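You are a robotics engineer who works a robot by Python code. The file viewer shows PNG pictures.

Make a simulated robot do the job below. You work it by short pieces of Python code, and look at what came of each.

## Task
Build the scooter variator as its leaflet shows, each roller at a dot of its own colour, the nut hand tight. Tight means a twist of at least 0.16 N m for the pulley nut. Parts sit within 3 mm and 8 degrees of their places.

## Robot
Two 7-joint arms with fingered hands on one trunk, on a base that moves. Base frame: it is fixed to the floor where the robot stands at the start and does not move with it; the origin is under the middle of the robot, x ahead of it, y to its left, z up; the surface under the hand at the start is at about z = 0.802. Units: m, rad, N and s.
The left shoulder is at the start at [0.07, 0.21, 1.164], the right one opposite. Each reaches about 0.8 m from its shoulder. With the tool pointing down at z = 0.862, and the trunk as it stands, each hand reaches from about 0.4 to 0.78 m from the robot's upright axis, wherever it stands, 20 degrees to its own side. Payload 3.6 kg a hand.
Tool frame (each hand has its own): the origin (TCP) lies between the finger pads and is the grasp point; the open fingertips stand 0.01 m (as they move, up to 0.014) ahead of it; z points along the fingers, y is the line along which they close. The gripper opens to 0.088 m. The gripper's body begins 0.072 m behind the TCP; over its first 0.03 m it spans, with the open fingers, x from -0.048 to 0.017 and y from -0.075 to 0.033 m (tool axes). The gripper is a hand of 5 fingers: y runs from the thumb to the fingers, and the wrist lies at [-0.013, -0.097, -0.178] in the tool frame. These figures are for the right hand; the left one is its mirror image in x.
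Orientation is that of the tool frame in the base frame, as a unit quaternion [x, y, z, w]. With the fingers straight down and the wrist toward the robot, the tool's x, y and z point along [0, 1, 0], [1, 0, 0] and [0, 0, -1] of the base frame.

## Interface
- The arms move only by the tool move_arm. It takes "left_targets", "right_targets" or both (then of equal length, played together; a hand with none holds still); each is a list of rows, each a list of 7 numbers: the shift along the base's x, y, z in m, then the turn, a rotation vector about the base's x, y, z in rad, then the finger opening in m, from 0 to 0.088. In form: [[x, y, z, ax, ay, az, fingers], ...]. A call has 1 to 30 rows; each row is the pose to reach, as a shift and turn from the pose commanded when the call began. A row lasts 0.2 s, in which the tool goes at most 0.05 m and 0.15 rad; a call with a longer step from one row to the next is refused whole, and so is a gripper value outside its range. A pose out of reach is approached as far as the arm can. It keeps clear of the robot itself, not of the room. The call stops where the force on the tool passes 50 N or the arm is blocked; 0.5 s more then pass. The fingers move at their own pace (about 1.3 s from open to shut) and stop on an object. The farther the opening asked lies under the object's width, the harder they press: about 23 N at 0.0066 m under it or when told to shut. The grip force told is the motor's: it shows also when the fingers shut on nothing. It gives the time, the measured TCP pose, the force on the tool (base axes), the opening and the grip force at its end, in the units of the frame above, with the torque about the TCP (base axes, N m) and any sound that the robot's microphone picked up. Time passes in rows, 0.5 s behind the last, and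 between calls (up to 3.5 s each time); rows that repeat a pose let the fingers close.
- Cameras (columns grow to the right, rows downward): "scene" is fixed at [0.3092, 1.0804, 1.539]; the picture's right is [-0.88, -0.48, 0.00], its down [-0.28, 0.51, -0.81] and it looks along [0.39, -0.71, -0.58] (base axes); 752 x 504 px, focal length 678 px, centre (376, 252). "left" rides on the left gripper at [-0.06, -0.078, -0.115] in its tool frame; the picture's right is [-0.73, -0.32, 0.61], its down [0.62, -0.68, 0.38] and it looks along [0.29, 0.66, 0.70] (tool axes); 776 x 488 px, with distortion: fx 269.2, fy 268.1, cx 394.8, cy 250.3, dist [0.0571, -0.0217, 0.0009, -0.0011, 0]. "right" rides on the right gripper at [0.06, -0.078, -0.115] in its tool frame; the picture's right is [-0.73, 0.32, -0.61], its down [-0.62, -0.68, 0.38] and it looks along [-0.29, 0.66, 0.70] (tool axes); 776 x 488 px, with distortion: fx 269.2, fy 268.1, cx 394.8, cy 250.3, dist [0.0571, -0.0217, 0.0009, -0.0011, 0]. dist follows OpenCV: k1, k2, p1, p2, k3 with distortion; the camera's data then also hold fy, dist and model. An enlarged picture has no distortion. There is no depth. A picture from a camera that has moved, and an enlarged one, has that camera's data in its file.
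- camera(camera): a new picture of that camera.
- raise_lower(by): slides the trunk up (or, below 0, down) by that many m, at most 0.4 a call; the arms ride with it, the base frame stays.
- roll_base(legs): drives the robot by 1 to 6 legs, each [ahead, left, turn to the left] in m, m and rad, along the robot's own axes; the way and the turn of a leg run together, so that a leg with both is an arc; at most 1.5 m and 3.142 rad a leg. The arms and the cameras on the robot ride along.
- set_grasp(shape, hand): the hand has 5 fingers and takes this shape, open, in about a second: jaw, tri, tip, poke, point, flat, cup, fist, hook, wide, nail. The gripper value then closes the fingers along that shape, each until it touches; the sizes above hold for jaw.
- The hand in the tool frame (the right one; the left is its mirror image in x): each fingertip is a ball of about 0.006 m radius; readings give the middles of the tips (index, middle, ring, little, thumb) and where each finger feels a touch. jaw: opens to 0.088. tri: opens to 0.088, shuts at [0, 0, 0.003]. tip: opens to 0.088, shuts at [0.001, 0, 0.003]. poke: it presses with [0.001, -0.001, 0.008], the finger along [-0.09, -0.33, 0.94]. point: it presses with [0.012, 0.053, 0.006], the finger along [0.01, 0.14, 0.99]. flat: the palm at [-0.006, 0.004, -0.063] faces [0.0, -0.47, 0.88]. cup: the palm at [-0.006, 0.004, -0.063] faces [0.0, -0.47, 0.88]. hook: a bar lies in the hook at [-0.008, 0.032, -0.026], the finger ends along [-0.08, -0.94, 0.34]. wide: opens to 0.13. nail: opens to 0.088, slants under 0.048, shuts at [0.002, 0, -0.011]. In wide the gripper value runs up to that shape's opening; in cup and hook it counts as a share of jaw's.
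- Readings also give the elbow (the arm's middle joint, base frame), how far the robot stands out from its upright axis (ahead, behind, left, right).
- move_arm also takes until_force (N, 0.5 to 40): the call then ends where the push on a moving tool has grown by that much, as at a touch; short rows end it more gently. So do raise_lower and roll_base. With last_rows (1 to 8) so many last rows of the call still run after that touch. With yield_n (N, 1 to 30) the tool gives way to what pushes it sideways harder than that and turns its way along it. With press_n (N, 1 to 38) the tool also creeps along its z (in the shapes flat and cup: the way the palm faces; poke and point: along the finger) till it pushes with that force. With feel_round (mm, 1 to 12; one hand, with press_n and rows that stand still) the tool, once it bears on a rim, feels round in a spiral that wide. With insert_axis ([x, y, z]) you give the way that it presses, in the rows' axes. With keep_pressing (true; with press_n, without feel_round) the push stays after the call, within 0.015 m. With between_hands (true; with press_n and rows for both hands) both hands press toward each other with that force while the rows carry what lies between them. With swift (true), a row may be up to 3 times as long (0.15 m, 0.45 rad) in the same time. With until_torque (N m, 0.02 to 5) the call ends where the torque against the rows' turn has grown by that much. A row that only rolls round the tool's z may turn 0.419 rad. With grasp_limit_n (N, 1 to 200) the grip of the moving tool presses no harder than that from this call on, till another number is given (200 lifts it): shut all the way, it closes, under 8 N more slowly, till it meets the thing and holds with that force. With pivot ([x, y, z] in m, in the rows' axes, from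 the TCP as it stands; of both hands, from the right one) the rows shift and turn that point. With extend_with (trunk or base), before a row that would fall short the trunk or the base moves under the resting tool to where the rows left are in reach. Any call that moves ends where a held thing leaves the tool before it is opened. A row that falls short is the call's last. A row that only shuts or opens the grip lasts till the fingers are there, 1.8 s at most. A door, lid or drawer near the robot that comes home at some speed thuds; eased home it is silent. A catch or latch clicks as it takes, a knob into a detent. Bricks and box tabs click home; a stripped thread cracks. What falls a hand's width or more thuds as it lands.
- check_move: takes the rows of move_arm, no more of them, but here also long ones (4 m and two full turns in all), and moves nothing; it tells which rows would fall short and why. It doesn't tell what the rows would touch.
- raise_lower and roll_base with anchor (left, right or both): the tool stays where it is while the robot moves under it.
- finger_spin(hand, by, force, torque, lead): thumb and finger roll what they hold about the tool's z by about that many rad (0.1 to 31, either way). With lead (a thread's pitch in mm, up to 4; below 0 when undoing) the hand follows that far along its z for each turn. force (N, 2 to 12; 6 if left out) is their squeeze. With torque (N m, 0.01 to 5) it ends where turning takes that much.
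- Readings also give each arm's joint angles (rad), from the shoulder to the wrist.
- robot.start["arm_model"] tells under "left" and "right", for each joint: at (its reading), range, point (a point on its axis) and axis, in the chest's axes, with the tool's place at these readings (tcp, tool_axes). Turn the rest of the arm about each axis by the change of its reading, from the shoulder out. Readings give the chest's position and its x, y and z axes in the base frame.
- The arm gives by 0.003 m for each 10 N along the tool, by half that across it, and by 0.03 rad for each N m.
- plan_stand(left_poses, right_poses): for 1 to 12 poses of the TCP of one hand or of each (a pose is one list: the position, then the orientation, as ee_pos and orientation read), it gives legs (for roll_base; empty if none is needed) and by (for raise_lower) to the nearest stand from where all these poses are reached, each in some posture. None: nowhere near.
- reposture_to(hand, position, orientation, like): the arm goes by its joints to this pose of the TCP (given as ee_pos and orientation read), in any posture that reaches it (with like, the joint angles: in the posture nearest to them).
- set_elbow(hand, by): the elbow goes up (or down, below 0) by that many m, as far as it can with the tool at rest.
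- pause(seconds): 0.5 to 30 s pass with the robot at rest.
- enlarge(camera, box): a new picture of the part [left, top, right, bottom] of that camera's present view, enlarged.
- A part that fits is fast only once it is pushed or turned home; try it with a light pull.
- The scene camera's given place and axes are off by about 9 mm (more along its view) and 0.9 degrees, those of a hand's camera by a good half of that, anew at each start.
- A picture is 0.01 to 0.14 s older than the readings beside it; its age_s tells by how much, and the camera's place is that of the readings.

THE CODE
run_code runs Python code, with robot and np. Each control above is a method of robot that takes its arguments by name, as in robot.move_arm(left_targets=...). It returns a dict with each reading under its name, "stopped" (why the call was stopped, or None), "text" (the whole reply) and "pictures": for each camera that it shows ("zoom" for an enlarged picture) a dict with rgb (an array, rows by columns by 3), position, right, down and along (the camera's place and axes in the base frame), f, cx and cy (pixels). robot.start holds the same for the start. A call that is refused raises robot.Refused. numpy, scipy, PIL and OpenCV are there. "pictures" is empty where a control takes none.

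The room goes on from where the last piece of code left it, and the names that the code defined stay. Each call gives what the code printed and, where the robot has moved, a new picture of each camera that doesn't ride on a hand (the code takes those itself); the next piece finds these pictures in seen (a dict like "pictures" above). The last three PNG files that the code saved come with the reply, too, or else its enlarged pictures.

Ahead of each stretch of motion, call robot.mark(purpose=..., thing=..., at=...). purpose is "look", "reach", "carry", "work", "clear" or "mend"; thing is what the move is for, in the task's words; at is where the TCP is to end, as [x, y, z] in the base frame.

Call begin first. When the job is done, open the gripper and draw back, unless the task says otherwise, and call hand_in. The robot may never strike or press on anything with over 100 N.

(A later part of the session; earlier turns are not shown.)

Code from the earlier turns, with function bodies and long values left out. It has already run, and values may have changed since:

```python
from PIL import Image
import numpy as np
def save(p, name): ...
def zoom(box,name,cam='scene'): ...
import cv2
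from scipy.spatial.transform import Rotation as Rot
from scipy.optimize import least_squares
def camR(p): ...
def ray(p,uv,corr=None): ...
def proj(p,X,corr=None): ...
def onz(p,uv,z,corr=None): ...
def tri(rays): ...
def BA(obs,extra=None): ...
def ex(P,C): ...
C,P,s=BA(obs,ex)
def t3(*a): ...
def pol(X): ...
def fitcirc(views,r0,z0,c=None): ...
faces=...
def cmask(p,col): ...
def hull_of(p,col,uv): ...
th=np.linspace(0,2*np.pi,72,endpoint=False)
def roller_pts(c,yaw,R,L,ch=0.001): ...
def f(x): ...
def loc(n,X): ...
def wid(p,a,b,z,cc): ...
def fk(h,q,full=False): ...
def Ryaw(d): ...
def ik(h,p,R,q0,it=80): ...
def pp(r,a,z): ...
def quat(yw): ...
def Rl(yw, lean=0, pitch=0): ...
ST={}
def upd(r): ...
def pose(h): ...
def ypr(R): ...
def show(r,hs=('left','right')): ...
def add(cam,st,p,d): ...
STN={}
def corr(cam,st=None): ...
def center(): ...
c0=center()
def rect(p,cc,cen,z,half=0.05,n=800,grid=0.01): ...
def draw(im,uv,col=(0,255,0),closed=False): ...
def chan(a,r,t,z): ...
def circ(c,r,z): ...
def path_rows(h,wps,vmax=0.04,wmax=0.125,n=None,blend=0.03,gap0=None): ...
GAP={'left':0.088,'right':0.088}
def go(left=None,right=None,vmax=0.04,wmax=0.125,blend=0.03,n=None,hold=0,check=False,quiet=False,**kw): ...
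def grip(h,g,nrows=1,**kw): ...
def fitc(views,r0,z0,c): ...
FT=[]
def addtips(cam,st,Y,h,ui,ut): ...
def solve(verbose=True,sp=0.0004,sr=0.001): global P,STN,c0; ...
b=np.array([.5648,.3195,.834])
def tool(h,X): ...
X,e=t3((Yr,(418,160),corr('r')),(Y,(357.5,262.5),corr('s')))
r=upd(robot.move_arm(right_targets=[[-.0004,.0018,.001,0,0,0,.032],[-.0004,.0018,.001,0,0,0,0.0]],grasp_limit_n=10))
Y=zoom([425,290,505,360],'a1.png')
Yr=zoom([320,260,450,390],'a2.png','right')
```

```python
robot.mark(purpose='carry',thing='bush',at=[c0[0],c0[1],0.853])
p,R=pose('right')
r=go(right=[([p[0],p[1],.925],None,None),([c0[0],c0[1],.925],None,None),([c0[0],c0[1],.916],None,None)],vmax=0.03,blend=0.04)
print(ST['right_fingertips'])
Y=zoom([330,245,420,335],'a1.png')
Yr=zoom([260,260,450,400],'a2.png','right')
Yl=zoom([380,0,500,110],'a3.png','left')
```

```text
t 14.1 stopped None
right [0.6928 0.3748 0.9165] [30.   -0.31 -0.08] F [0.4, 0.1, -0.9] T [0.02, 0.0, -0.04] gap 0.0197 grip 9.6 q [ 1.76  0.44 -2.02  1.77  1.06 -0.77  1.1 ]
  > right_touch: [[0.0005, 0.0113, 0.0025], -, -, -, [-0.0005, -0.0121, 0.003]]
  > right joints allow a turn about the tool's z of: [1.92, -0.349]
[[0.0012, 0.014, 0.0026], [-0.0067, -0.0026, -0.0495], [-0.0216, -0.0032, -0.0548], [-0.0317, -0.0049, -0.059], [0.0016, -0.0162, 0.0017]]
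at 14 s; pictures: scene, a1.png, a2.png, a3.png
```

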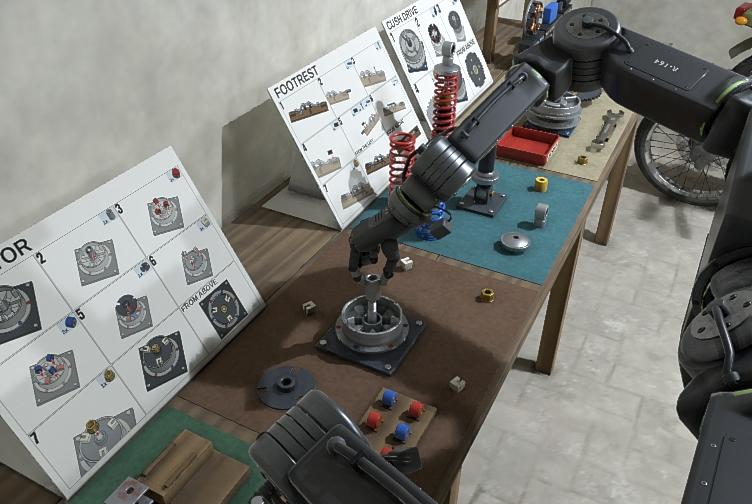

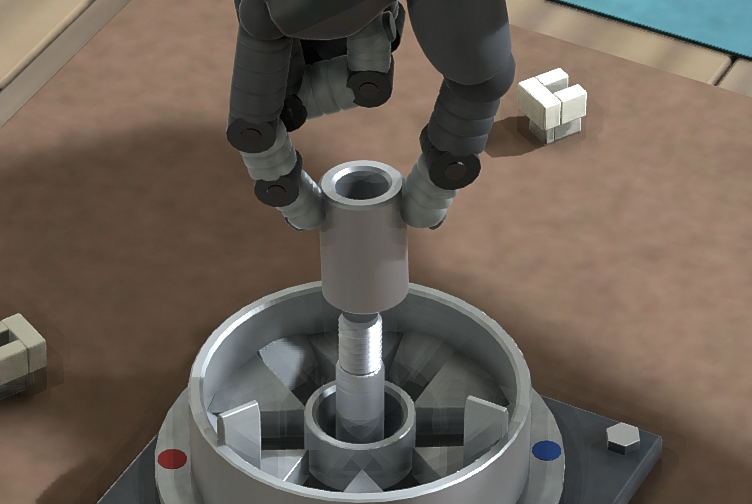

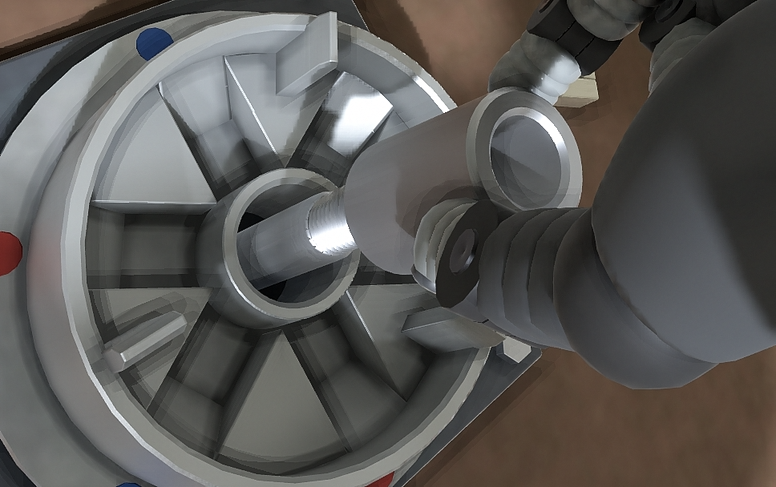

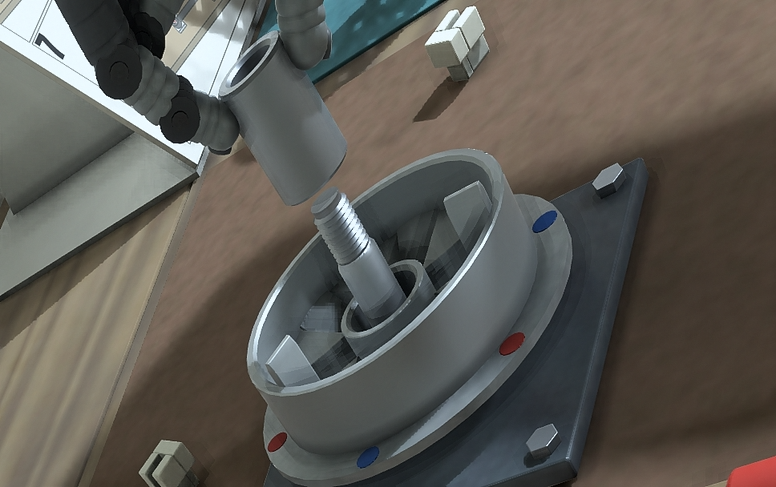

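```python
def hull_dist(uvm,pts):
    H=cv2.convexHull(uvm.astype(np.float32),returnPoints=False)[:,0]; A=uvm[H]; B=np.roll(A,-1,0); d=B-A
    n=np.c_[d[:,1],-d[:,0]]; n/=np.linalg.norm(n,axis=1)[:,None]+1e-12
    if np.mean(np.sum(n*(A-A.mean(0)),1))<0: n=-n
    return ((np.array(pts,float)[:,None,:]-A[None])*n[None]).sum(2).max(1)
def cylpts(c,rv,R,L,ch=0.001):  # c = top centre
    Rm=Rot.from_rotvec(rv).as_matrix()
    return np.vstack([np.c_[r*np.cos(th),r*np.sin(th),np.full(len(th),z)] for z,r in((0,R-ch),(-ch,R),(-L+ch,R),(-L,R-ch))])@Rm.T+c
def pulley_overlay(Y,cc,im=None):
    im=Y['rgb'].copy() if im is None else im; z0=P['shaft'][2]-0.8783
    for r_,z in((.0471,.8527),(.0439,.8527),(.0154,.8427),(.0129,.8427),(.005,.8783)): draw(im,proj(Y,circ(c0,r_,z+z0),cc),closed=True)
    for a in range(31,360,60):
        draw(im,proj(Y,circ(chan(a,.0526,0,0),.0035,P['dR1'][2]),cc),closed=True)
        for t in(-.0082,.0082): draw(im,proj(Y,np.array([chan(a,.016,t,.8362),chan(a,.04,t,.8368)]),cc),(255,255,0))
    return im
add('r','r4',Yr,{'dB1':(154,43.5),'bD':(517,349)})
views=[(Y,corr('s'),[(320,215),(321,270),(322,295),(340,309),(366,314),(392,308),(408,290),(408,250),(362,160)],(362,183)),
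       (Yr,corr('r'),[(400,130),(440,113),(358,160),(344,195),(352,235),(375,263),(400,274),(582,175),(520,87)],(529,154)),
       (Yl,corr('l','l2'),[(250,152),(275,190),(292,205),(325,186),(347,147),(330,113),(312,83),(219,95),(245,52)],(249,62))]
def f(x):
    pts=cylpts(x[:3],[x[3],x[4],0],.0118,x[5]); res=[]
    for Y_,cc,o,tc in views: res+=list(hull_dist(proj(Y_,pts,cc),o))+list(proj(Y_,x[:3],cc)[0]-tc)
    return np.array(res)
s=least_squares(f,[c0[0],c0[1],.92,0,0,.035],x_scale=1e-3,loss='soft_l1'); print(s.x,np.round(s.fun,1))
top=s.x[:3]; ax=Rot.from_rotvec([s.x[3],s.x[4],0]).apply([0,0,1]); bot=top-ax*s.x[5]; print('top',top,'bot',bot,'c0',c0,np.degrees(s.x[3:5]))
for (Y_,cc,o,tc),n in zip(views,('a1.png','a2.png','a3.png')):
    im=pulley_overlay(Y_,cc); pts=cylpts(top,[s.x[3],s.x[4],0],.0118,s.x[5])
    for k in (1,2): draw(im,proj(Y_,pts[72*k:72*k+72],cc),(255,0,255),True)
    Image.fromarray(im).save(n)
```

```text
[0.6936 0.3741 0.9201 0.0348 0.052  0.0353] [-0.4  0.7  1.  -2.1 -2.6 -2.1 -1.5 -0.6  2.7  0.9  2.4  0.2 -0.7  0.3  5.3  6.5  6.1  5.4 -4.1 -4.9  5.9  0.5  2.3  1.5 -0.5 -0.2 -1.7 -1.5 -2.2
  0.5  0.1  0.7  0.6]
top [0.6936 0.3741 0.9201] bot [0.6918 0.3753 0.8849] c0 [0.6934 0.3757] [1.9936 2.9771]
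at 14 s; pictures: a1.png, a2.png, a3.png
```

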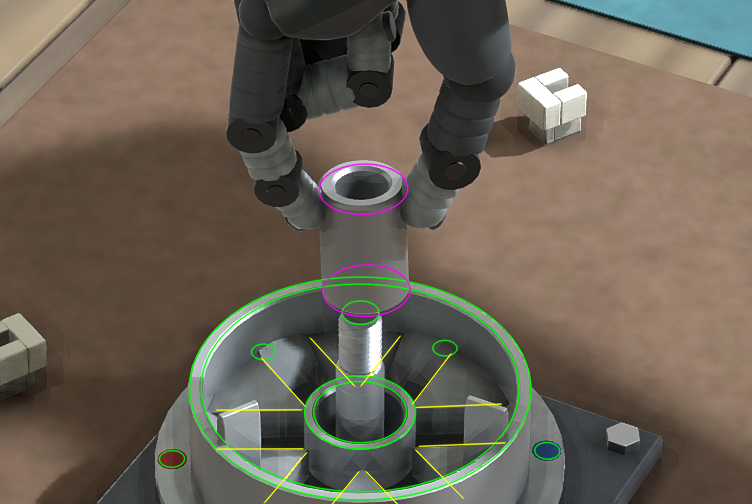

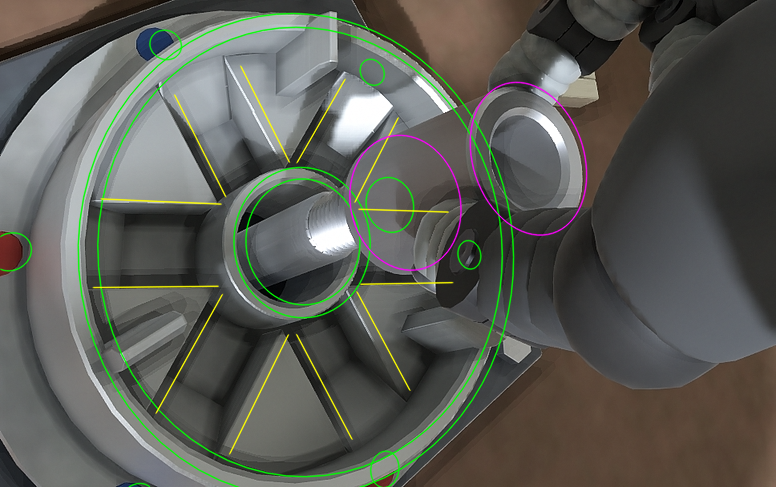

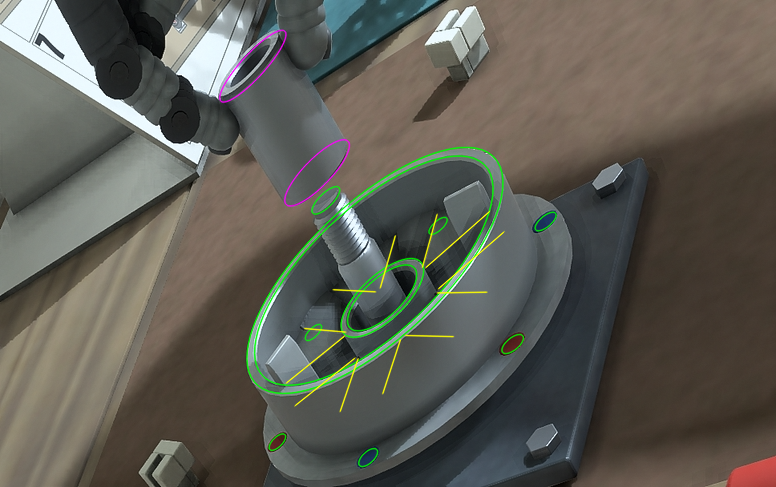

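```python
DOT={'dR0':31,'dB1':91,'dR1':151,'dB2':211,'dR2':271,'dB0':331}
def dotX(k): return chan(DOT[k],.05262,0,P['dR1'][2])
def zoom_at(cam,X,half,name=None,full=None):
    """enlarge round a 3D point; half in m"""
    F=full if full is not None else robot.camera(camera=cam)['pictures'][cam]
    cc=corr(cam[0]); u=proj(F,X,cc)[0]; H,W=F['rgb'].shape[:2]
    rr=half*F['f']/np.dot(np.array(X)-F['position'],F['along']); 
    box=[int(max(0,u[0]-rr)),int(max(0,u[1]-rr)),int(min(W,u[0]+rr)),int(min(H,u[1]+rr))]
    if box[2]-box[0]<8 or box[3]-box[1]<8: return None
    Z=robot.enlarge(camera=cam,box=box)['pictures']['zoom']
    if name: save(Z,name)
    return Z
def find_dot(Z,k,cc):
    e=proj(Z,circ(dotX(k),.0035,dotX(k)[2]),cc); A0=cv2.contourArea(e.astype(np.float32)); u0=e.mean(0)
    im=cv2.GaussianBlur(Z['rgb'].astype(np.float32),(0,0),1)+4; r_,g_,b_=im[...,0],im[...,1],im[...,2]
    m=((b_>r_*1.55)&(b_>g_*1.2)) if k[1]=='B' else ((r_>g_*1.75)&(r_>b_*1.6))
    cs_,_=cv2.findContours(m.astype(np.uint8),cv2.RETR_EXTERNAL,cv2.CHAIN_APPROX_NONE); best=None
    for c in cs_:
        M=cv2.moments(c)
        if M['m00']<.8*A0 or M['m00']>1.25*A0: continue
        u=np.array([M['m10'],M['m01']])/M['m00']; d=np.linalg.norm(u-u0)
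        if d>2.0*np.sqrt(A0/np.pi): continue
        dev=np.abs(hull_dist(e-u0+u,c[::3,0])).max()/np.sqrt(A0/np.pi)
        if dev<0.2: best=(u,M['m00']/A0,dev)
    return best
NST=[10]
def reg(cam,store=True,verbose=True):
    F=robot.camera(camera=cam)['pictures'][cam]; cc=corr(cam[0]); found=[]
    for k in DOT:
        if np.dot(dotX(k)-F['position'],F['along'])<0.03: continue
        u=proj(F,dotX(k),cc)[0]
        if not(0<u[0]<F['rgb'].shape[1] and 0<u[1]<F['rgb'].shape[0]): continue
        Z=zoom_at(cam,dotX(k),0.02,full=F)
        if Z is None: continue
        b=find_dot(Z,k,cc)
        if b: found.append((k,Z,b[0]))
    def f(x): return np.concatenate([x/np.array([.0008]*3+[.0012]*3)]+[(proj(Z,dotX(k),cc+x)[0]-u)/Z['f']*np.dot(dotX(k)-Z['position'],Z['along'])/0.00012 for k,Z,u in found])
    s=least_squares(f,np.zeros(6),x_scale=1e-3,loss='soft_l1',f_scale=2)
    NST[0]+=1; st=cam[0]+str(NST[0]) if cam!='scene' else 's'
    if store:
        for k,Z,u in found:
            sc=600/Z['f']*np.dot(dotX(k)-Z['position'],Z['along'])/0.1   # weight: rescale to about 0.16 mm a pixel
            sc=min(sc,1.0); Zs={kk:v for kk,v in Z.items() if kk!='rgb'}; Zs.update(f=Z['f']*sc,cx=Z['cx']*sc,cy=Z['cy']*sc)
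            add(cam[0],st,Zs,{k:u*sc})
    if verbose: print(cam,st,[k for k,_,_ in found],np.round(s.x*1000,1),'res mm',np.round(np.abs(s.fun[6:]).max()*.12,2) if found else None)
    return F,cc+s.x
Fr,kr=reg('right'); Fl,kl=reg('left'); Fs,ks_=reg('scene',store=False)
views=[(views[0][0],ks_)+views[0][2:],(views[1][0],kr)+views[1][2:],(views[2][0],kl)+views[2][2:]]
s=least_squares(f,[c0[0],c0[1],.92,0,0,.035],x_scale=1e-3,loss='soft_l1'); print(s.x,np.round(s.fun,1))
top=s.x[:3]; ax=Rot.from_rotvec([s.x[3],s.x[4],0]).apply([0,0,1]); bot=top-ax*s.x[5]; print('top',top,'bot',bot,'c0',c0,np.degrees(s.x[3:5]))
Image.fromarray(pulley_overlay(Yr,kr)).save('a1.png')
```

```text
right r11 [] [0. 0. 0. 0. 0. 0.] res mm None
left l12 [] [0. 0. 0. 0. 0. 0.] res mm None
scene s [] [0. 0. 0. 0. 0. 0.] res mm None
[0.6937 0.374  0.9204 0.0401 0.0569 0.0354] [-0.5  0.7  1.2 -1.4 -1.7 -1.4 -1.5 -0.6  1.6  0.7  1.  -0.  -0.6  0.5  6.   7.3  6.8  6.  -5.9 -5.3  8.1  0.3  2.6  1.8 -0.6 -0.4 -2.1 -1.9 -2.5
  0.7  0.4  0.8  0.4]
top [0.6937 0.374  0.9204] bot [0.6917 0.3754 0.8852] c0 [0.6934 0.3757] [2.2997 3.2584]
at 14 s; pictures: a1.png
```

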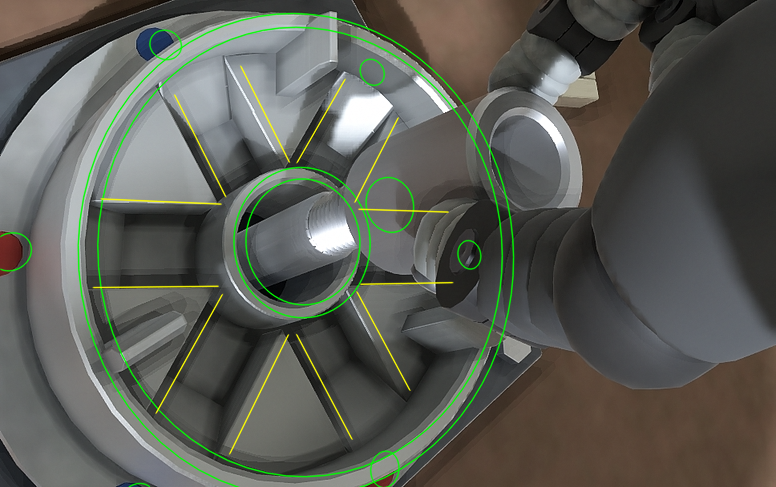

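```python
def find_dot(Z,k,cc,dbg=False):
    e=proj(Z,circ(dotX(k),.003,dotX(k)[2]),cc); A0=cv2.contourArea(e.astype(np.float32)); u0=e.mean(0)
    im=cv2.GaussianBlur(Z['rgb'].astype(np.float32),(0,0),1)+4; r_,g_,b_=im[...,0],im[...,1],im[...,2]
    m=((b_>r_*1.55)&(b_>g_*1.2)) if k[1]=='B' else ((r_>g_*1.6)&(r_>b_*1.5))
    cs_,_=cv2.findContours(m.astype(np.uint8),cv2.RETR_EXTERNAL,cv2.CHAIN_APPROX_NONE); best=None
    for c in cs_:
        M=cv2.moments(c)
        if M['m00']<.3*A0: continue
        u=np.array([M['m10'],M['m01']])/M['m00']; d=np.linalg.norm(u-u0)
        dev=np.abs(hull_dist(e-u0+u,c[::3,0])).max()/np.sqrt(A0/np.pi)
        if dbg: print(k,round(M['m00']/A0,2),round(d/np.sqrt(A0/np.pi),2),round(dev,2))
        if .8*A0<M['m00']<1.25*A0 and d<2.0*np.sqrt(A0/np.pi) and dev<0.2: best=(u,M['m00']/A0,dev)
    return best
for k in DOT: find_dot(Yl,k,corr('l'),True)
Fr,kr=reg('right'); Fl,kl=reg('left'); Fs,ks_=reg('scene',store=False)
views=[(views[0][0],ks_)+views[0][2:],(views[1][0],kr)+views[1][2:],(views[2][0],kl)+views[2][2:]]
s=least_squares(f,[c0[0],c0[1],.92,0,0,.035],x_scale=1e-3,loss='soft_l1'); print(s.x,np.round(s.fun,1))
top=s.x[:3]; ax=Rot.from_rotvec([s.x[3],s.x[4],0]).apply([0,0,1]); bot=top-ax*s.x[5]; print('top',top,'bot',bot,'c0',c0,np.degrees(s.x[3:5]))
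Image.fromarray(pulley_overlay(Yr,kr)).save('a1.png')
```

```text
dR0 9.23 78.19 3.47
dR0 1.36 0.19 0.29
dR0 2.53 41.57 0.85
dB1 1.85 0.21 0.48
dB1 1.86 42.37 0.69
dR1 5.98 36.09 2.51
dR1 0.88 33.67 0.17
dR1 1.64 0.26 0.41
dB2 1.74 41.08 0.4
dB2 1.75 0.27 0.53
dR2 8.71 63.87 3.24
dR2 1.29 42.84 0.24
dR2 2.39 21.97 0.69
dB0 2.64 23.21 0.74
dB0 2.66 43.98 1.0
right r14 [] [0. 0. 0. 0. 0. 0.] res mm None
left l15 [] [0. 0. 0. 0. 0. 0.] res mm None
scene s [] [0. 0. 0. 0. 0. 0.] res mm None
[0.6937 0.374  0.9204 0.0401 0.0569 0.0354] [-0.5  0.7  1.2 -1.4 -1.7 -1.4 -1.5 -0.6  1.6  0.7  1.  -0.  -0.6  0.5  6.   7.3  6.8  6.  -5.9 -5.3  8.1  0.3  2.6  1.8 -0.6 -0.4 -2.1 -1.9 -2.5
  0.7  0.4  0.8  0.4]
top [0.6937 0.374  0.9204] bot [0.6917 0.3754 0.8852] c0 [0.6934 0.3757] [2.2997 3.2584]
at 14 s; pictures: a1.png
```

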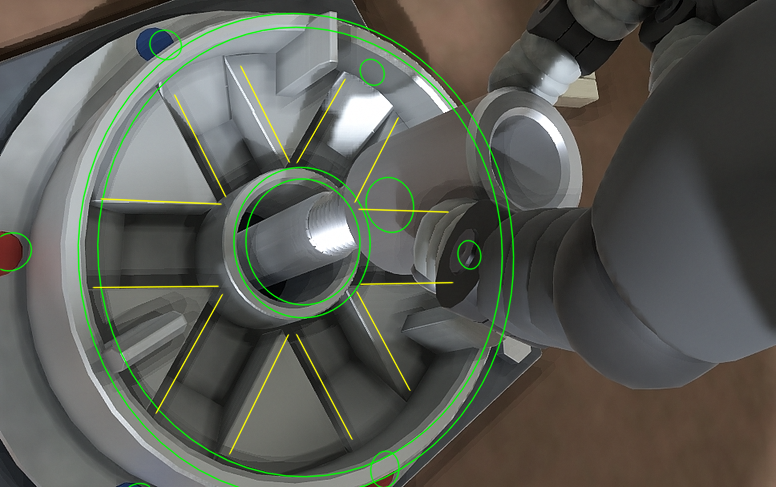

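```python
def find_dot(Z,k,cc,dbg=False):
    e=proj(Z,circ(dotX(k),.0039,dotX(k)[2]),cc); A0=cv2.contourArea(e.astype(np.float32)); u0=e.mean(0); rr=np.sqrt(A0/np.pi)
    im=cv2.GaussianBlur(Z['rgb'].astype(np.float32),(0,0),1)+4; r_,g_,b_=im[...,0],im[...,1],im[...,2]
    q=(b_-r_)/(b_+r_) if k[1]=='B' else (r_-g_)/(r_+g_)
    best=None
    for thr in (0.2,0.15,0.27):
        cs_,_=cv2.findContours((q>thr).astype(np.uint8),cv2.RETR_EXTERNAL,cv2.CHAIN_APPROX_NONE)
        for c in cs_:
            M=cv2.moments(c)
            if M['m00']<.3*A0: continue
            u=np.array([M['m10'],M['m01']])/M['m00']; d=np.linalg.norm(u-u0)
            if d>1.5*rr: continue
            dev=np.abs(hull_dist(e-u0+u,c[::3,0])).max()/rr
            if dbg: print(k,thr,round(M['m00']/A0,2),round(d/rr,2),round(dev,2))
            if .85*A0<M['m00']<1.2*A0 and dev<0.16 and (best is None or dev<best[2]): best=(u,M['m00']/A0,dev)
    return best
Fr,kr=reg('right'); Fl,kl=reg('left'); Fs,ks_=reg('scene',store=False)
views=[(views[0][0],ks_)+views[0][2:],(views[1][0],kr)+views[1][2:],(views[2][0],kl)+views[2][2:]]
s=least_squares(f,[c0[0],c0[1],.92,0,0,.035],x_scale=1e-3,loss='soft_l1'); print(s.x,np.round(s.fun,1))
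top=s.x[:3]; ax=Rot.from_rotvec([s.x[3],s.x[4],0]).apply([0,0,1]); bot=top-ax*s.x[5]; print('top',top,'bot',bot,'c0',c0,np.degrees(s.x[3:5]))
Image.fromarray(pulley_overlay(Yr,kr)).save('a1.png')
```

```text
right r17 ['dR1', 'dB2'] [ 1.6 -0.1  1.  -0.   0.8  0.3] res mm 0.11
left l18 ['dR0', 'dB1', 'dR1', 'dB2'] [ 0.1  0.4 -0.5  0.2 -0.2  0.9] res mm 0.08
scene s ['dR0', 'dB1', 'dR1', 'dB2'] [-0.  -0.  -0.6  0.1 -0.   0.3] res mm 0.11
[0.6941 0.3736 0.9204 0.0252 0.041  0.0355] [-1.  -0.3  0.8 -0.3 -0.2  0.6  0.1  0.4  0.1  0.3  0.2  1.7  0.2 -1.5  0.3 -0.1 -0.5  0.2  0.8 -0.9 -0.4  3.9  0.9 -0.  -0.6  0.8  0.2  0.3 -0.5
 -1.3 -1.6 -0.9  0.5]
top [0.6941 0.3736 0.9204] bot [0.6927 0.3745 0.885 ] c0 [0.6934 0.3757] [1.4422 2.3468]
at 14 s; pictures: a1.png
```

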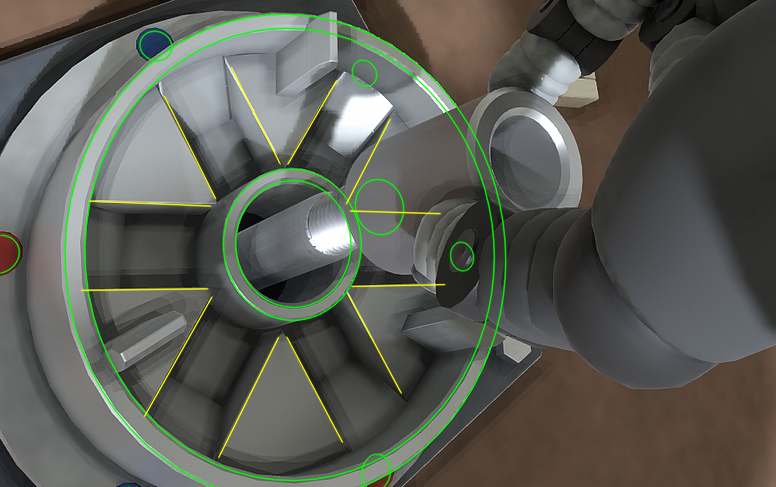

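```python
def rel(h,rows,**kw):
    r=upd(robot.move_arm(**{h+'_targets':np.array(rows,float).tolist()},**kw)); GAP[h]=rows[-1][6]; show(r,[h]); return r
dx,dy,rx,ry=-.0005,.002,-.025,-.041
rows=[[dx*.7,dy*.7,-.001,rx*.7,ry*.7,0,0],[dx,dy,-.003,rx,ry,0,0]]+[[dx,dy,-z,rx,ry,0,0] for z in np.linspace(.007,.0625,12)]
r=rel('right',rows,until_force=4)
Y=zoom([330,265,420,355],'a1.png')
Yr=zoom([290,240,470,400],'a2.png','right')
```

```text
t 17.4 stopped None
right [0.6926 0.3771 0.8538] [30.12  2.21 -1.67] F [-0.2, 1.4, -0.3] T [-0.01, -0.03, 0.03] gap 0.0198 grip 9.5 q [ 1.63  0.4  -2.06  1.72  0.82 -0.76  1.24]
  > right_touch: [[0.0011, 0.0108, 0.0031], -, -, -, [0.0002, -0.012, 0.0018]]
  > right joints allow a turn about the tool's z of: [1.92, -0.349]
at 17 s; pictures: scene, a1.png, a2.png
```

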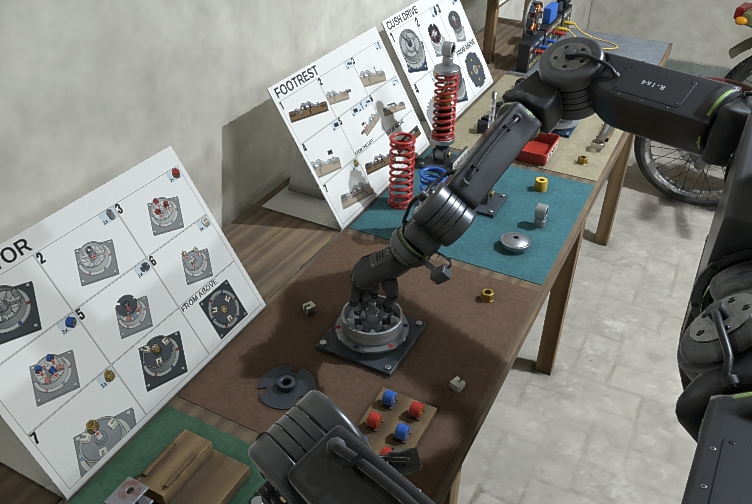

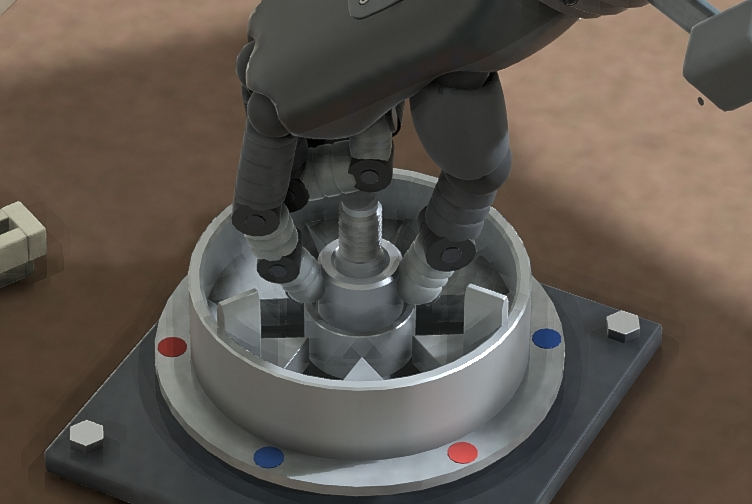

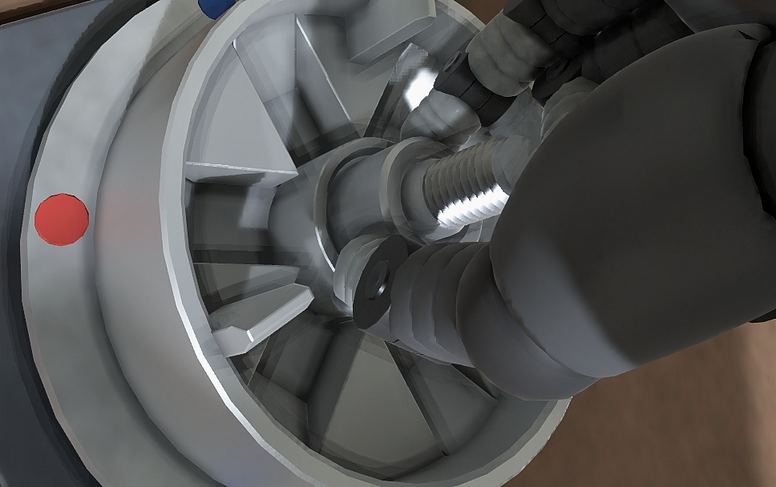

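```python
Fr,kr=reg('right')
ROL={k:P['f'+k]+0.0075*np.array([np.cos(.018),np.sin(.018),0]) for k in faces}; print(ROL)
robot.mark(purpose='clear',thing='bush',at=[c0[0],c0[1],0.9])
grip('right',0.029)
p,R=pose('right')
g=ROL['R1']+[0,-.004,.008]
wp=[([p[0],p[1],.905],None,None),([g[0],g[1],.905],Ryaw(1),0.026),([g[0],g[1],.845],None,None)]
go(right=wp,check=True)
Y=zoom([330,265,420,355],'a1.png')
```

```text
right r20 ['dR1', 'dB2'] [ 2.3 -0.9  0.7  0.1  0.6  0.4] res mm 0.09
{'B1': array([0.6021, 0.489 , 0.8202]), 'R1': array([0.5602, 0.4899, 0.8199]), 'R2': array([0.6015, 0.5342, 0.8202]), 'B2': array([0.5595, 0.5335, 0.8201]), 'B3': array([0.6008, 0.5771, 0.8201]), 'R3': array([0.5587, 0.5777, 0.8201])}
t 19.0 stopped None
right [0.6921 0.3787 0.8558] [30.03  2.42 -1.53] F [-0.7, -1.6, 5.3] T [-0.01, -0.03, 0.01] gap 0.0287 grip 0.1 q [ 1.63  0.39 -2.06  1.73  0.82 -0.77  1.24]
  > left_mean force: [-0.18, 0.08, -0.14]
  > right_mean force: [-0.27, 0.33, 0.97]
  > right_touch: [-, [-0.0073, 0.0029, -0.0219], -, -, -]
  > right joints allow a turn about the tool's z of: [1.92, -0.349]
  tips [[0.0001, 0.0197, 0.0024], [-0.0074, -0.0042, -0.0416], [-0.021, -0.005, -0.0486], [-0.0308, -0.0072, -0.0534], [-0.0005, -0.0208, 0.0033]]
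every row is in reach
right fingertips at the last pose, as now bent (base frame): [[0.58, 0.485, 0.84], [0.556, 0.476, 0.885], [0.555, 0.463, 0.892], [0.554, 0.453, 0.896], [0.539, 0.484, 0.84]]
at 19 s; pictures: scene, a1.png
```

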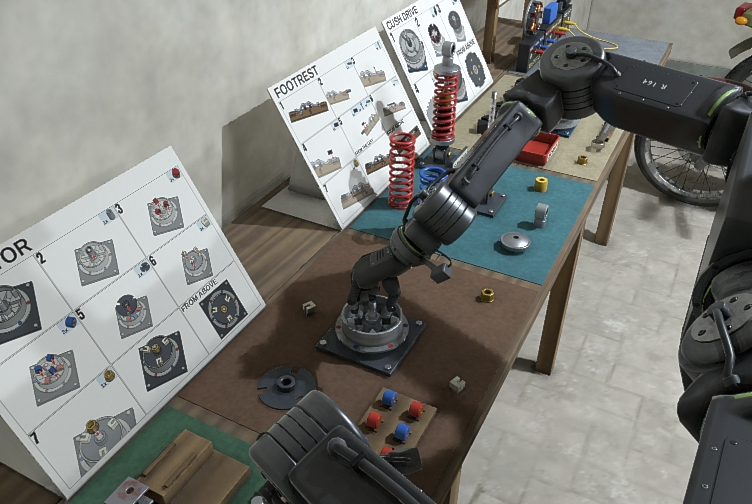

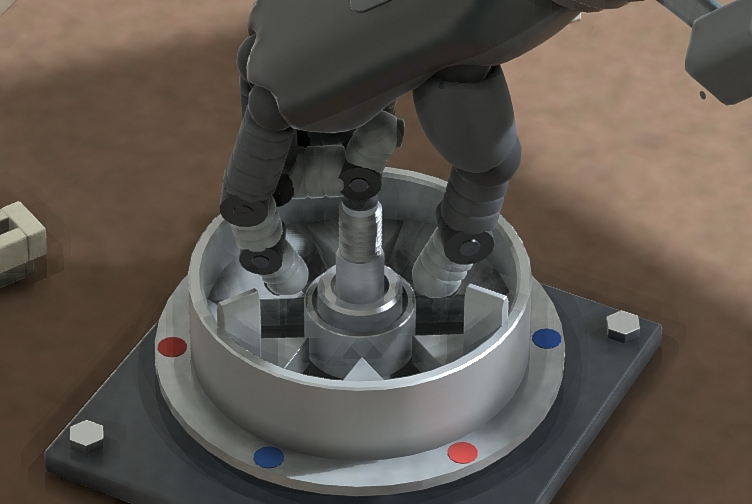

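```python
robot.mark(purpose='reach',thing='red roller',at=g.tolist())
r=go(right=wp,vmax=0.035,blend=0.03)
print(ST['right_fingertips'])
Y=zoom_at('scene',ROL['R1']+[0,0,.015],0.045,'a1.png')
Yr=zoom_at('right',ROL['R1']+[0,0,.01],0.04,'a2.png')
Yp=zoom([332,286,412,346],'a3.png')
```

```text
t 21.5 stopped None
right [0.5607 0.4843 0.843 ] [ 1.3  -0.08  0.08] F [0.0, 0.2, 0.4] T [0.04, -0.03, 0.0] gap 0.0265 grip 0.0 q [ 1.59 -0.04 -2.03  1.86  0.83 -1.4   2.1 ]
  > right joints allow a turn about the tool's z of: [0.698, -1.571]
[[0.0003, 0.0197, 0.0025], [-0.0074, -0.0031, -0.039], [-0.0207, -0.0058, -0.0476], [-0.0313, -0.0067, -0.0518], [0.0002, -0.02, 0.0029]]
at 21 s; pictures: scene, a1.png, a2.png, a3.png
```

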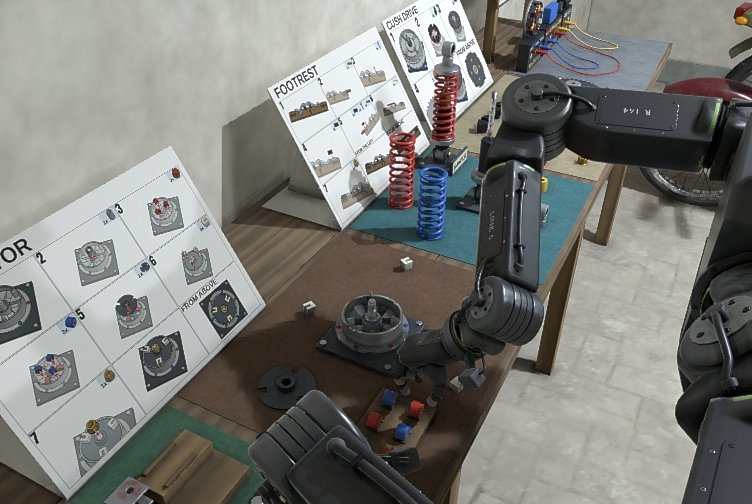

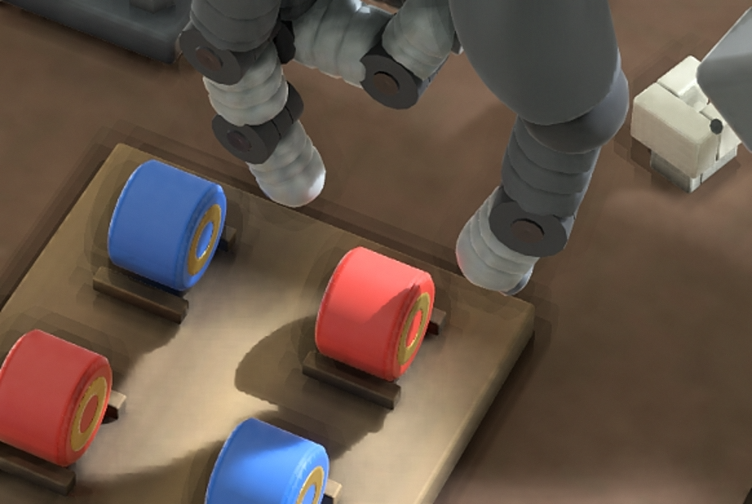

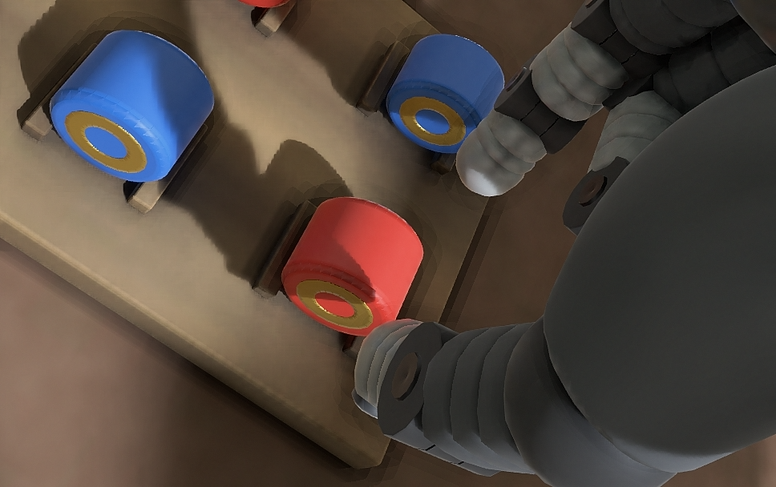

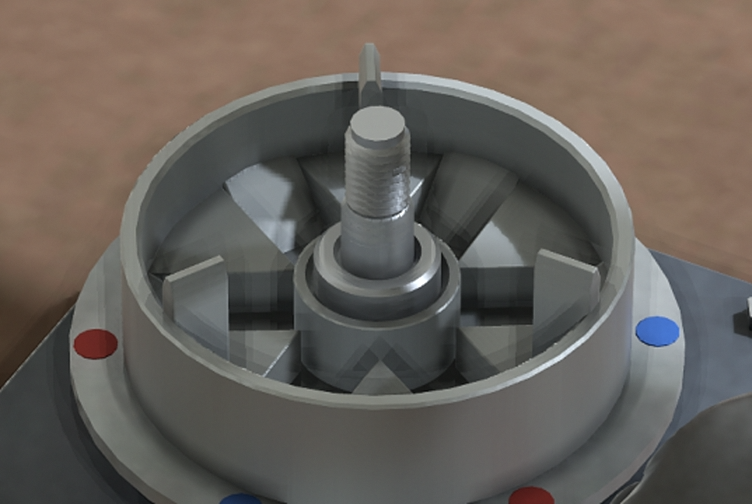

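```python
print('bush top',onz(Yp,(377.5,257),.847,corr('s')),c0)
add('r','r21',Yr,{'fR1':(335,305),'fB2':(106,141),'fB1':(432,121)})
add('s','s',Y,{'fR1':(416,329),'fB1':(204.5,236.5),'fR2':(89,413)})
addtips('s','s',Y,'right',(292,174),(493,252)); addtips('r','r21',Yr,'right',(488,165),None)
solve(sp=0.0008,sr=0.0012)
def truepose(h,F,x):
    p,R=pose(h); Rc=camR(F); w=Rc@x[3:]
    return p+Rc@x[:3]+np.cross(w,p-np.array(F['position'])),Rot.from_rotvec(w).as_matrix()@R
ROL={k:P['f'+k]+0.0075*np.array([np.cos(.018),np.sin(.018),0]) for k in faces}
pt,Rt=truepose('right',Yr,STN['r21']); print(pt,ROL['R1'],(ROL['R1']-pt)@Rt*1000)
for cam,st,Y_,Xk,uv in FT: print(cam,st,np.round((proj(Y_,Xk,corr(cam))[0]-uv)/Y_['f']*np.dot(Xk-Y_['position'],Y_['along'])*1000,1))
```

```text
bush top [0.6927 0.3767 0.847 ] [0.6934 0.3757]
cost 93.71877353246423 n 196 dz -0.00032561308328089465 c0 [0.6927 0.3757] shaft [0.6927 0.3758 0.8777]
[[ 2.   1.2  4.4  3.7  3.8 -6.8]
 [ 4.1  5.5 -4.9 -2.9  6.9 -3.5]
 [ 0.3 -1.8  3.6  1.3 -1.6  3.4]]
l0 [-1.6  0.4  0.9 -0.9 -0.8 -0.7]
l1 [-0.  -0.1 -0.1  0.   0.3  0. ]
l18 [ 0.2  0.1 -0.1  0.   0.1  0.3]
l2 [ 0.3  0.3  0.1  0.1  0.3 -0.2]
r0 [ 1.1 -0.3 -1.9 -0.2  0.1 -0.6]
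r1 [-0.   0.5 -0.  -0.6 -0.   0.2]
r17 [ 0.5  0.1  0.5 -0.1  0.4  0.1]
r2 [-1.2 -0.2 -1.2  0.1 -1.2  0.4]
r20 [ 1.2 -0.6  0.1  0.1  0.4  0.2]
r21 [-0.3 -0.4 -0.1  0.1  0.3  0.4]
r3 [ 0.7  0.4 -0.1 -0.1  0.2 -0. ]
r4 [ 0.2  0.2  2.   0.7  0.1 -1. ]
  res bD r0 [0.2585 2.0118]
  res fR2 s [-0.2114  2.2216]
  res trayc3 l1 [-1.0597 -2.1146]
[0.5608 0.4847 0.8431] [0.5596 0.4899 0.82  ] [ 5.1284 -1.0666 23.0244]
s s [-0.2 -0.9]
s s [-0.3 -0.2]
r r2 [-0.5 -0.4]
r r2 [-1.   0.3]
l l2 [-0.2 -0.6]
l l2 [-0.2  0.4]
s s [ 0.5 -0.6]
s s [ 0.3 -0. ]
r r3 [1.8 1.7]
s s [-0.7 -0.3]
s s [0.1 0.1]
r r21 [ 0.  -2.4]
at 21 s; pictures: none, as the robot has not moved
```

```python
def down_close(h,d,g_open,lim,rv=(0,0,0),fr=(.25,.6,.88,1)):
    d=np.array(d,float); rv=np.array(rv,float)
    rows=[[d[0]*min(1,2*t),d[1]*min(1,2*t),d[2]*t,*(rv*min(1,2*t)),g_open] for t in fr]+[[*d,*rv,g_open],[*d,*rv,0.0]]
    r=rel(h,rows,grasp_limit_n=lim); print('  tips',ST[h+'_fingertips']); return r
r=down_close('right',[-.0011,.0011,-.015],0.026,6)
Y=zoom_at('scene',ROL['R1']+[0,0,.01],0.04,'a1.png')
Yr=zoom_at('right',ROL['R1']+[0,0,.005],0.03,'a2.png')
```

```text
t 24.2 stopped None
right [0.5587 0.4867 0.8267] [ 1.3  -0.08  0.24] F [-0.1, -0.6, 0.2] T [-0.03, -0.01, 0.01] gap 0.0103 grip 6.0 q [ 1.53 -0.05 -2.04  1.82  0.79 -1.4   2.1 ]
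  > left_mean force: [-0.12, -0.16, 0.2]
  > right_mean force: [-0.19, 0.0, 0.31]
  > right_touch: [[-0.0003, 0.0069, 0.0031], -, -, -, [0.0003, -0.0082, 0.0018]]
  > right joints allow a turn about the tool's z of: [0.698, -1.571]
  tips [[0.0, 0.0108, 0.0035], [-0.0074, -0.0029, -0.044], [-0.0209, -0.0054, -0.0503], [-0.0302, -0.0072, -0.0565], [-0.0002, -0.0123, 0.0016]]
at 24 s; pictures: scene, a1.png, a2.png
```

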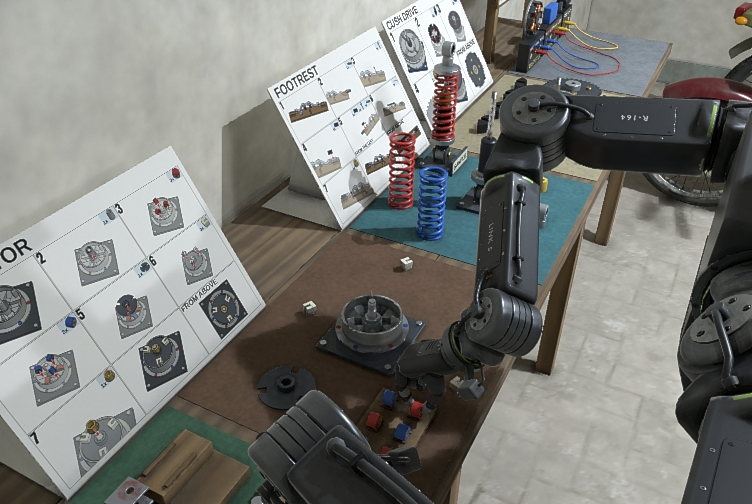

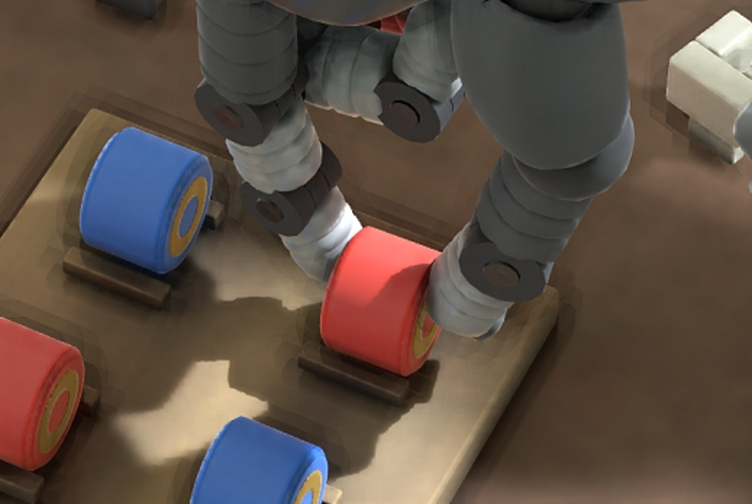

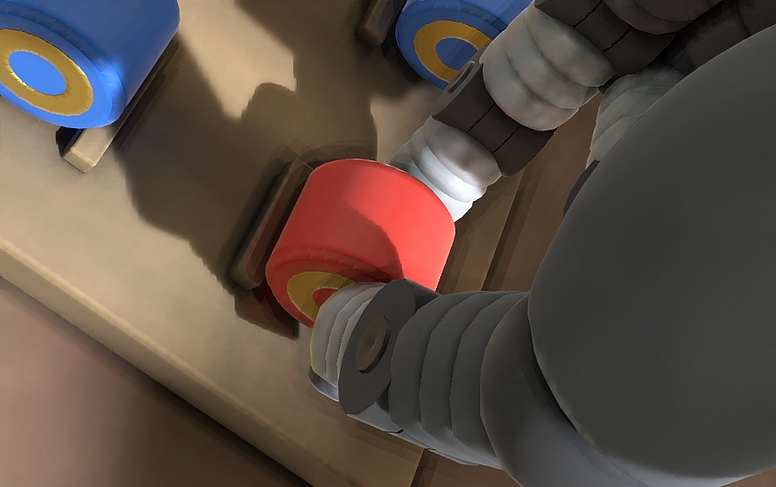

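```python
def axis_frame(a):
    a=a/np.linalg.norm(a); b=np.cross([0,0,1.],a); b/=np.linalg.norm(b); return a,b,np.cross(a,b)
th2=np.linspace(0,2*np.pi,120,endpoint=False)
def rpts(c,yaw,tilt,R=.01,L=.015,ch=.0009):
    a,b,z=axis_frame(np.array([np.cos(yaw)*np.cos(tilt),np.sin(yaw)*np.cos(tilt),np.sin(tilt)]))
    cr=np.outer(np.cos(th2),b)+np.outer(np.sin(th2),z)
    return np.vstack([c+s*a*l+cr*r for s in(-1,1) for l,r in((L/2,R-ch),(L/2-ch*.3,R-ch*.3),(L/2-ch,R))])
def roller_contour(Z,col,cc,c,yaw):
    im=cv2.GaussianBlur(Z['rgb'].astype(np.float32),(0,0),0.8)+4; r_,g_,b_=im[...,0],im[...,1],im[...,2]
    m=((b_-r_)/(b_+r_)>0.25) if col=='B' else (((r_-g_)/(r_+g_)>0.24)&((r_-b_)>0)&((g_-b_)/(r_+g_)<0.1))
    H=cv2.convexHull(proj(Z,rpts(c,yaw,0,.0135,.022),cc).astype(np.float32)); mm=np.zeros(m.shape,np.uint8); cv2.fillConvexPoly(mm,H.astype(np.int32),1)
    m=cv2.morphologyEx(m.astype(np.uint8)*mm,cv2.MORPH_OPEN,np.ones((3,3)))
    cs_,_=cv2.findContours(m,cv2.RETR_EXTERNAL,cv2.CHAIN_APPROX_NONE)
    cs_=[k for k in cs_ if cv2.contourArea(k)>200]
    if not cs_: return None
    return np.vstack([k[:,0] for k in cs_]).astype(float)[::4]
def fit_roller(cams,col,c,yaw_deg,sigc=0.003,save_=True):
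    V=[]
    for cam,(F,cc) in cams.items():
        Z=zoom_at(cam,c,0.03,full=F)
        if Z is None: continue
        k=roller_contour(Z,col,cc,c,np.radians(yaw_deg))
        if k is not None: V.append((Z,cc,k,np.dot(c-Z['position'],Z['along'])/Z['f'],cam))
    x0=np.r_[c,np.radians(yaw_deg),0]; x=x0.copy()
    for sc in (1.0,.5,.25,.12):
        def f(x):
            pts=rpts(x[:3],x[3],x[4]); res=[(x-x0)/np.r_[[sigc]*3,.07,.1]]
            for Z,cc,k,mpp,cam in V:
                d=(hull_dist(proj(Z,pts,cc),k)+0.4)*mpp*1000/sc
                res.append(np.where(d<0,-np.sqrt(d*d/(1+d*d)),np.sqrt(np.log1p(d*d))))
            return np.concatenate(res)
        s=least_squares(f,x,x_scale=[1e-3]*3+[.05]*2,diff_step=None); x=s.x
    ims=[]
    for Z,cc,k,mpp,cam in V:
        im=Z['rgb'].copy(); u=proj(Z,rpts(x[:3],x[3],x[4]),cc); draw(im,cv2.convexHull(u.astype(np.float32))[:,0],closed=True)
        a,b,z=axis_frame(np.array([np.cos(x[3])*np.cos(x[4]),np.sin(x[3])*np.cos(x[4]),np.sin(x[4])])); sg=np.sign(np.dot(Z['position']-x[:3],a))
        draw(im,proj(Z,x[:3]+sg*a*.0075+.0062*(np.outer(np.cos(th),b)+np.outer(np.sin(th),z)),cc),(255,255,0),True)
        d=hull_dist(u,k)*mpp*1000; print('  ',cam,'inliers',int((np.abs(d)<.2).sum()),'/',len(d),'out',round(d.max(),2))
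        ims.append(im[:488,100:660])
    if save_: Image.fromarray(np.hstack(ims)).save('a1.png')
    return x
def inchan(x,a):
    d=x[:2]-c0; A=np.radians(a); r_=d@[np.cos(A),np.sin(A)]; t_=d@[-np.sin(A),np.cos(A)]
    yw=(np.degrees(x[3])-a)%180-90
    print('roller r %.1f t %.1f z %.4f yawerr %.1f tilt %.1f'%(r_*1e3,t_*1e3,x[2],yw,np.degrees(x[4]))); return r_,t_,yw
tgt=chan(151,.0217,0,.866)
robot.mark(purpose='carry',thing='red roller',at=[tgt[0],tgt[1],.852])
p,R=pose('right')
r=go(right=[([p[0],p[1],.885],None,None),([tgt[0],tgt[1],.885],Ryaw(61),None),(tgt,None,None)],vmax=0.03,blend=0.03)
cams={'right':reg('right'),'scene':reg('scene',False),'left':reg('left',False)}
p,R=pose('right'); x=fit_roller(cams,'R',p+R@[.004,-.0005,.0075],61); inchan(x,151)
Yr=zoom_at('right',chan(151,.02,0,.845),0.05,'a2.png')
```

```text
t 27.3 stopped None
right [0.6744 0.3858 0.8677] [60.45 -0.11  0.03] F [-0.4, -0.1, -0.5] T [0.01, -0.06, -0.06] gap 0.0109 grip 6.4 q [ 1.75  0.39 -2.19  1.65  1.53 -0.38  0.26]
  > right_touch: [[-0.0001, 0.0074, 0.0034], -, -, -, [-0.0005, -0.008, 0.0016]]
  > right joints allow a turn about the tool's z of: [0.0, 0.0]
right r21 ['dR1', 'dB2', 'dR2'] [-0.3 -1.  -0.3  0.2 -0.   0.7] res mm 0.07
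scene s ['dR0', 'dB1', 'dR1', 'dB2'] [ 0.  -0.1 -0.7  0.1 -0.   0.3] res mm 0.15
left l23 ['dR0', 'dB1', 'dR1', 'dB2'] [ 0.4  0.1  0.4  0.1 -0.2  1.1] res mm 0.1
   right inliers 44 / 162 out 0.21
   scene inliers 43 / 170 out 0.03
   left inliers 59 / 193 out 0.15
Traceback (most recent call last):
  File "code48", line 51, in <module>
    p,R=pose('right'); x=fit_roller(cams,'R',p+R@[.004,-.0005,.0075],61); inchan(x,151)
                         ~~~~~~~~~~^^^^^^^^^^^^^^^^^^^^^^^^^^^^^^^^^^^^^
  File "code48", line 40, in fit_roller
    if save_: Image.fromarray(np.hstack(ims)).save('a1.png')
                              ~~~~~~~~~^^^^^
ValueError: all the input array dimensions except for the concatenation axis must match exactly, but along dimension 0, the array at index 0 has size 487 and the array at index 1 has size 488
at 27 s; pictures: scene, 196_zoom.png, 197_zoom.png, 198_zoom.png
```

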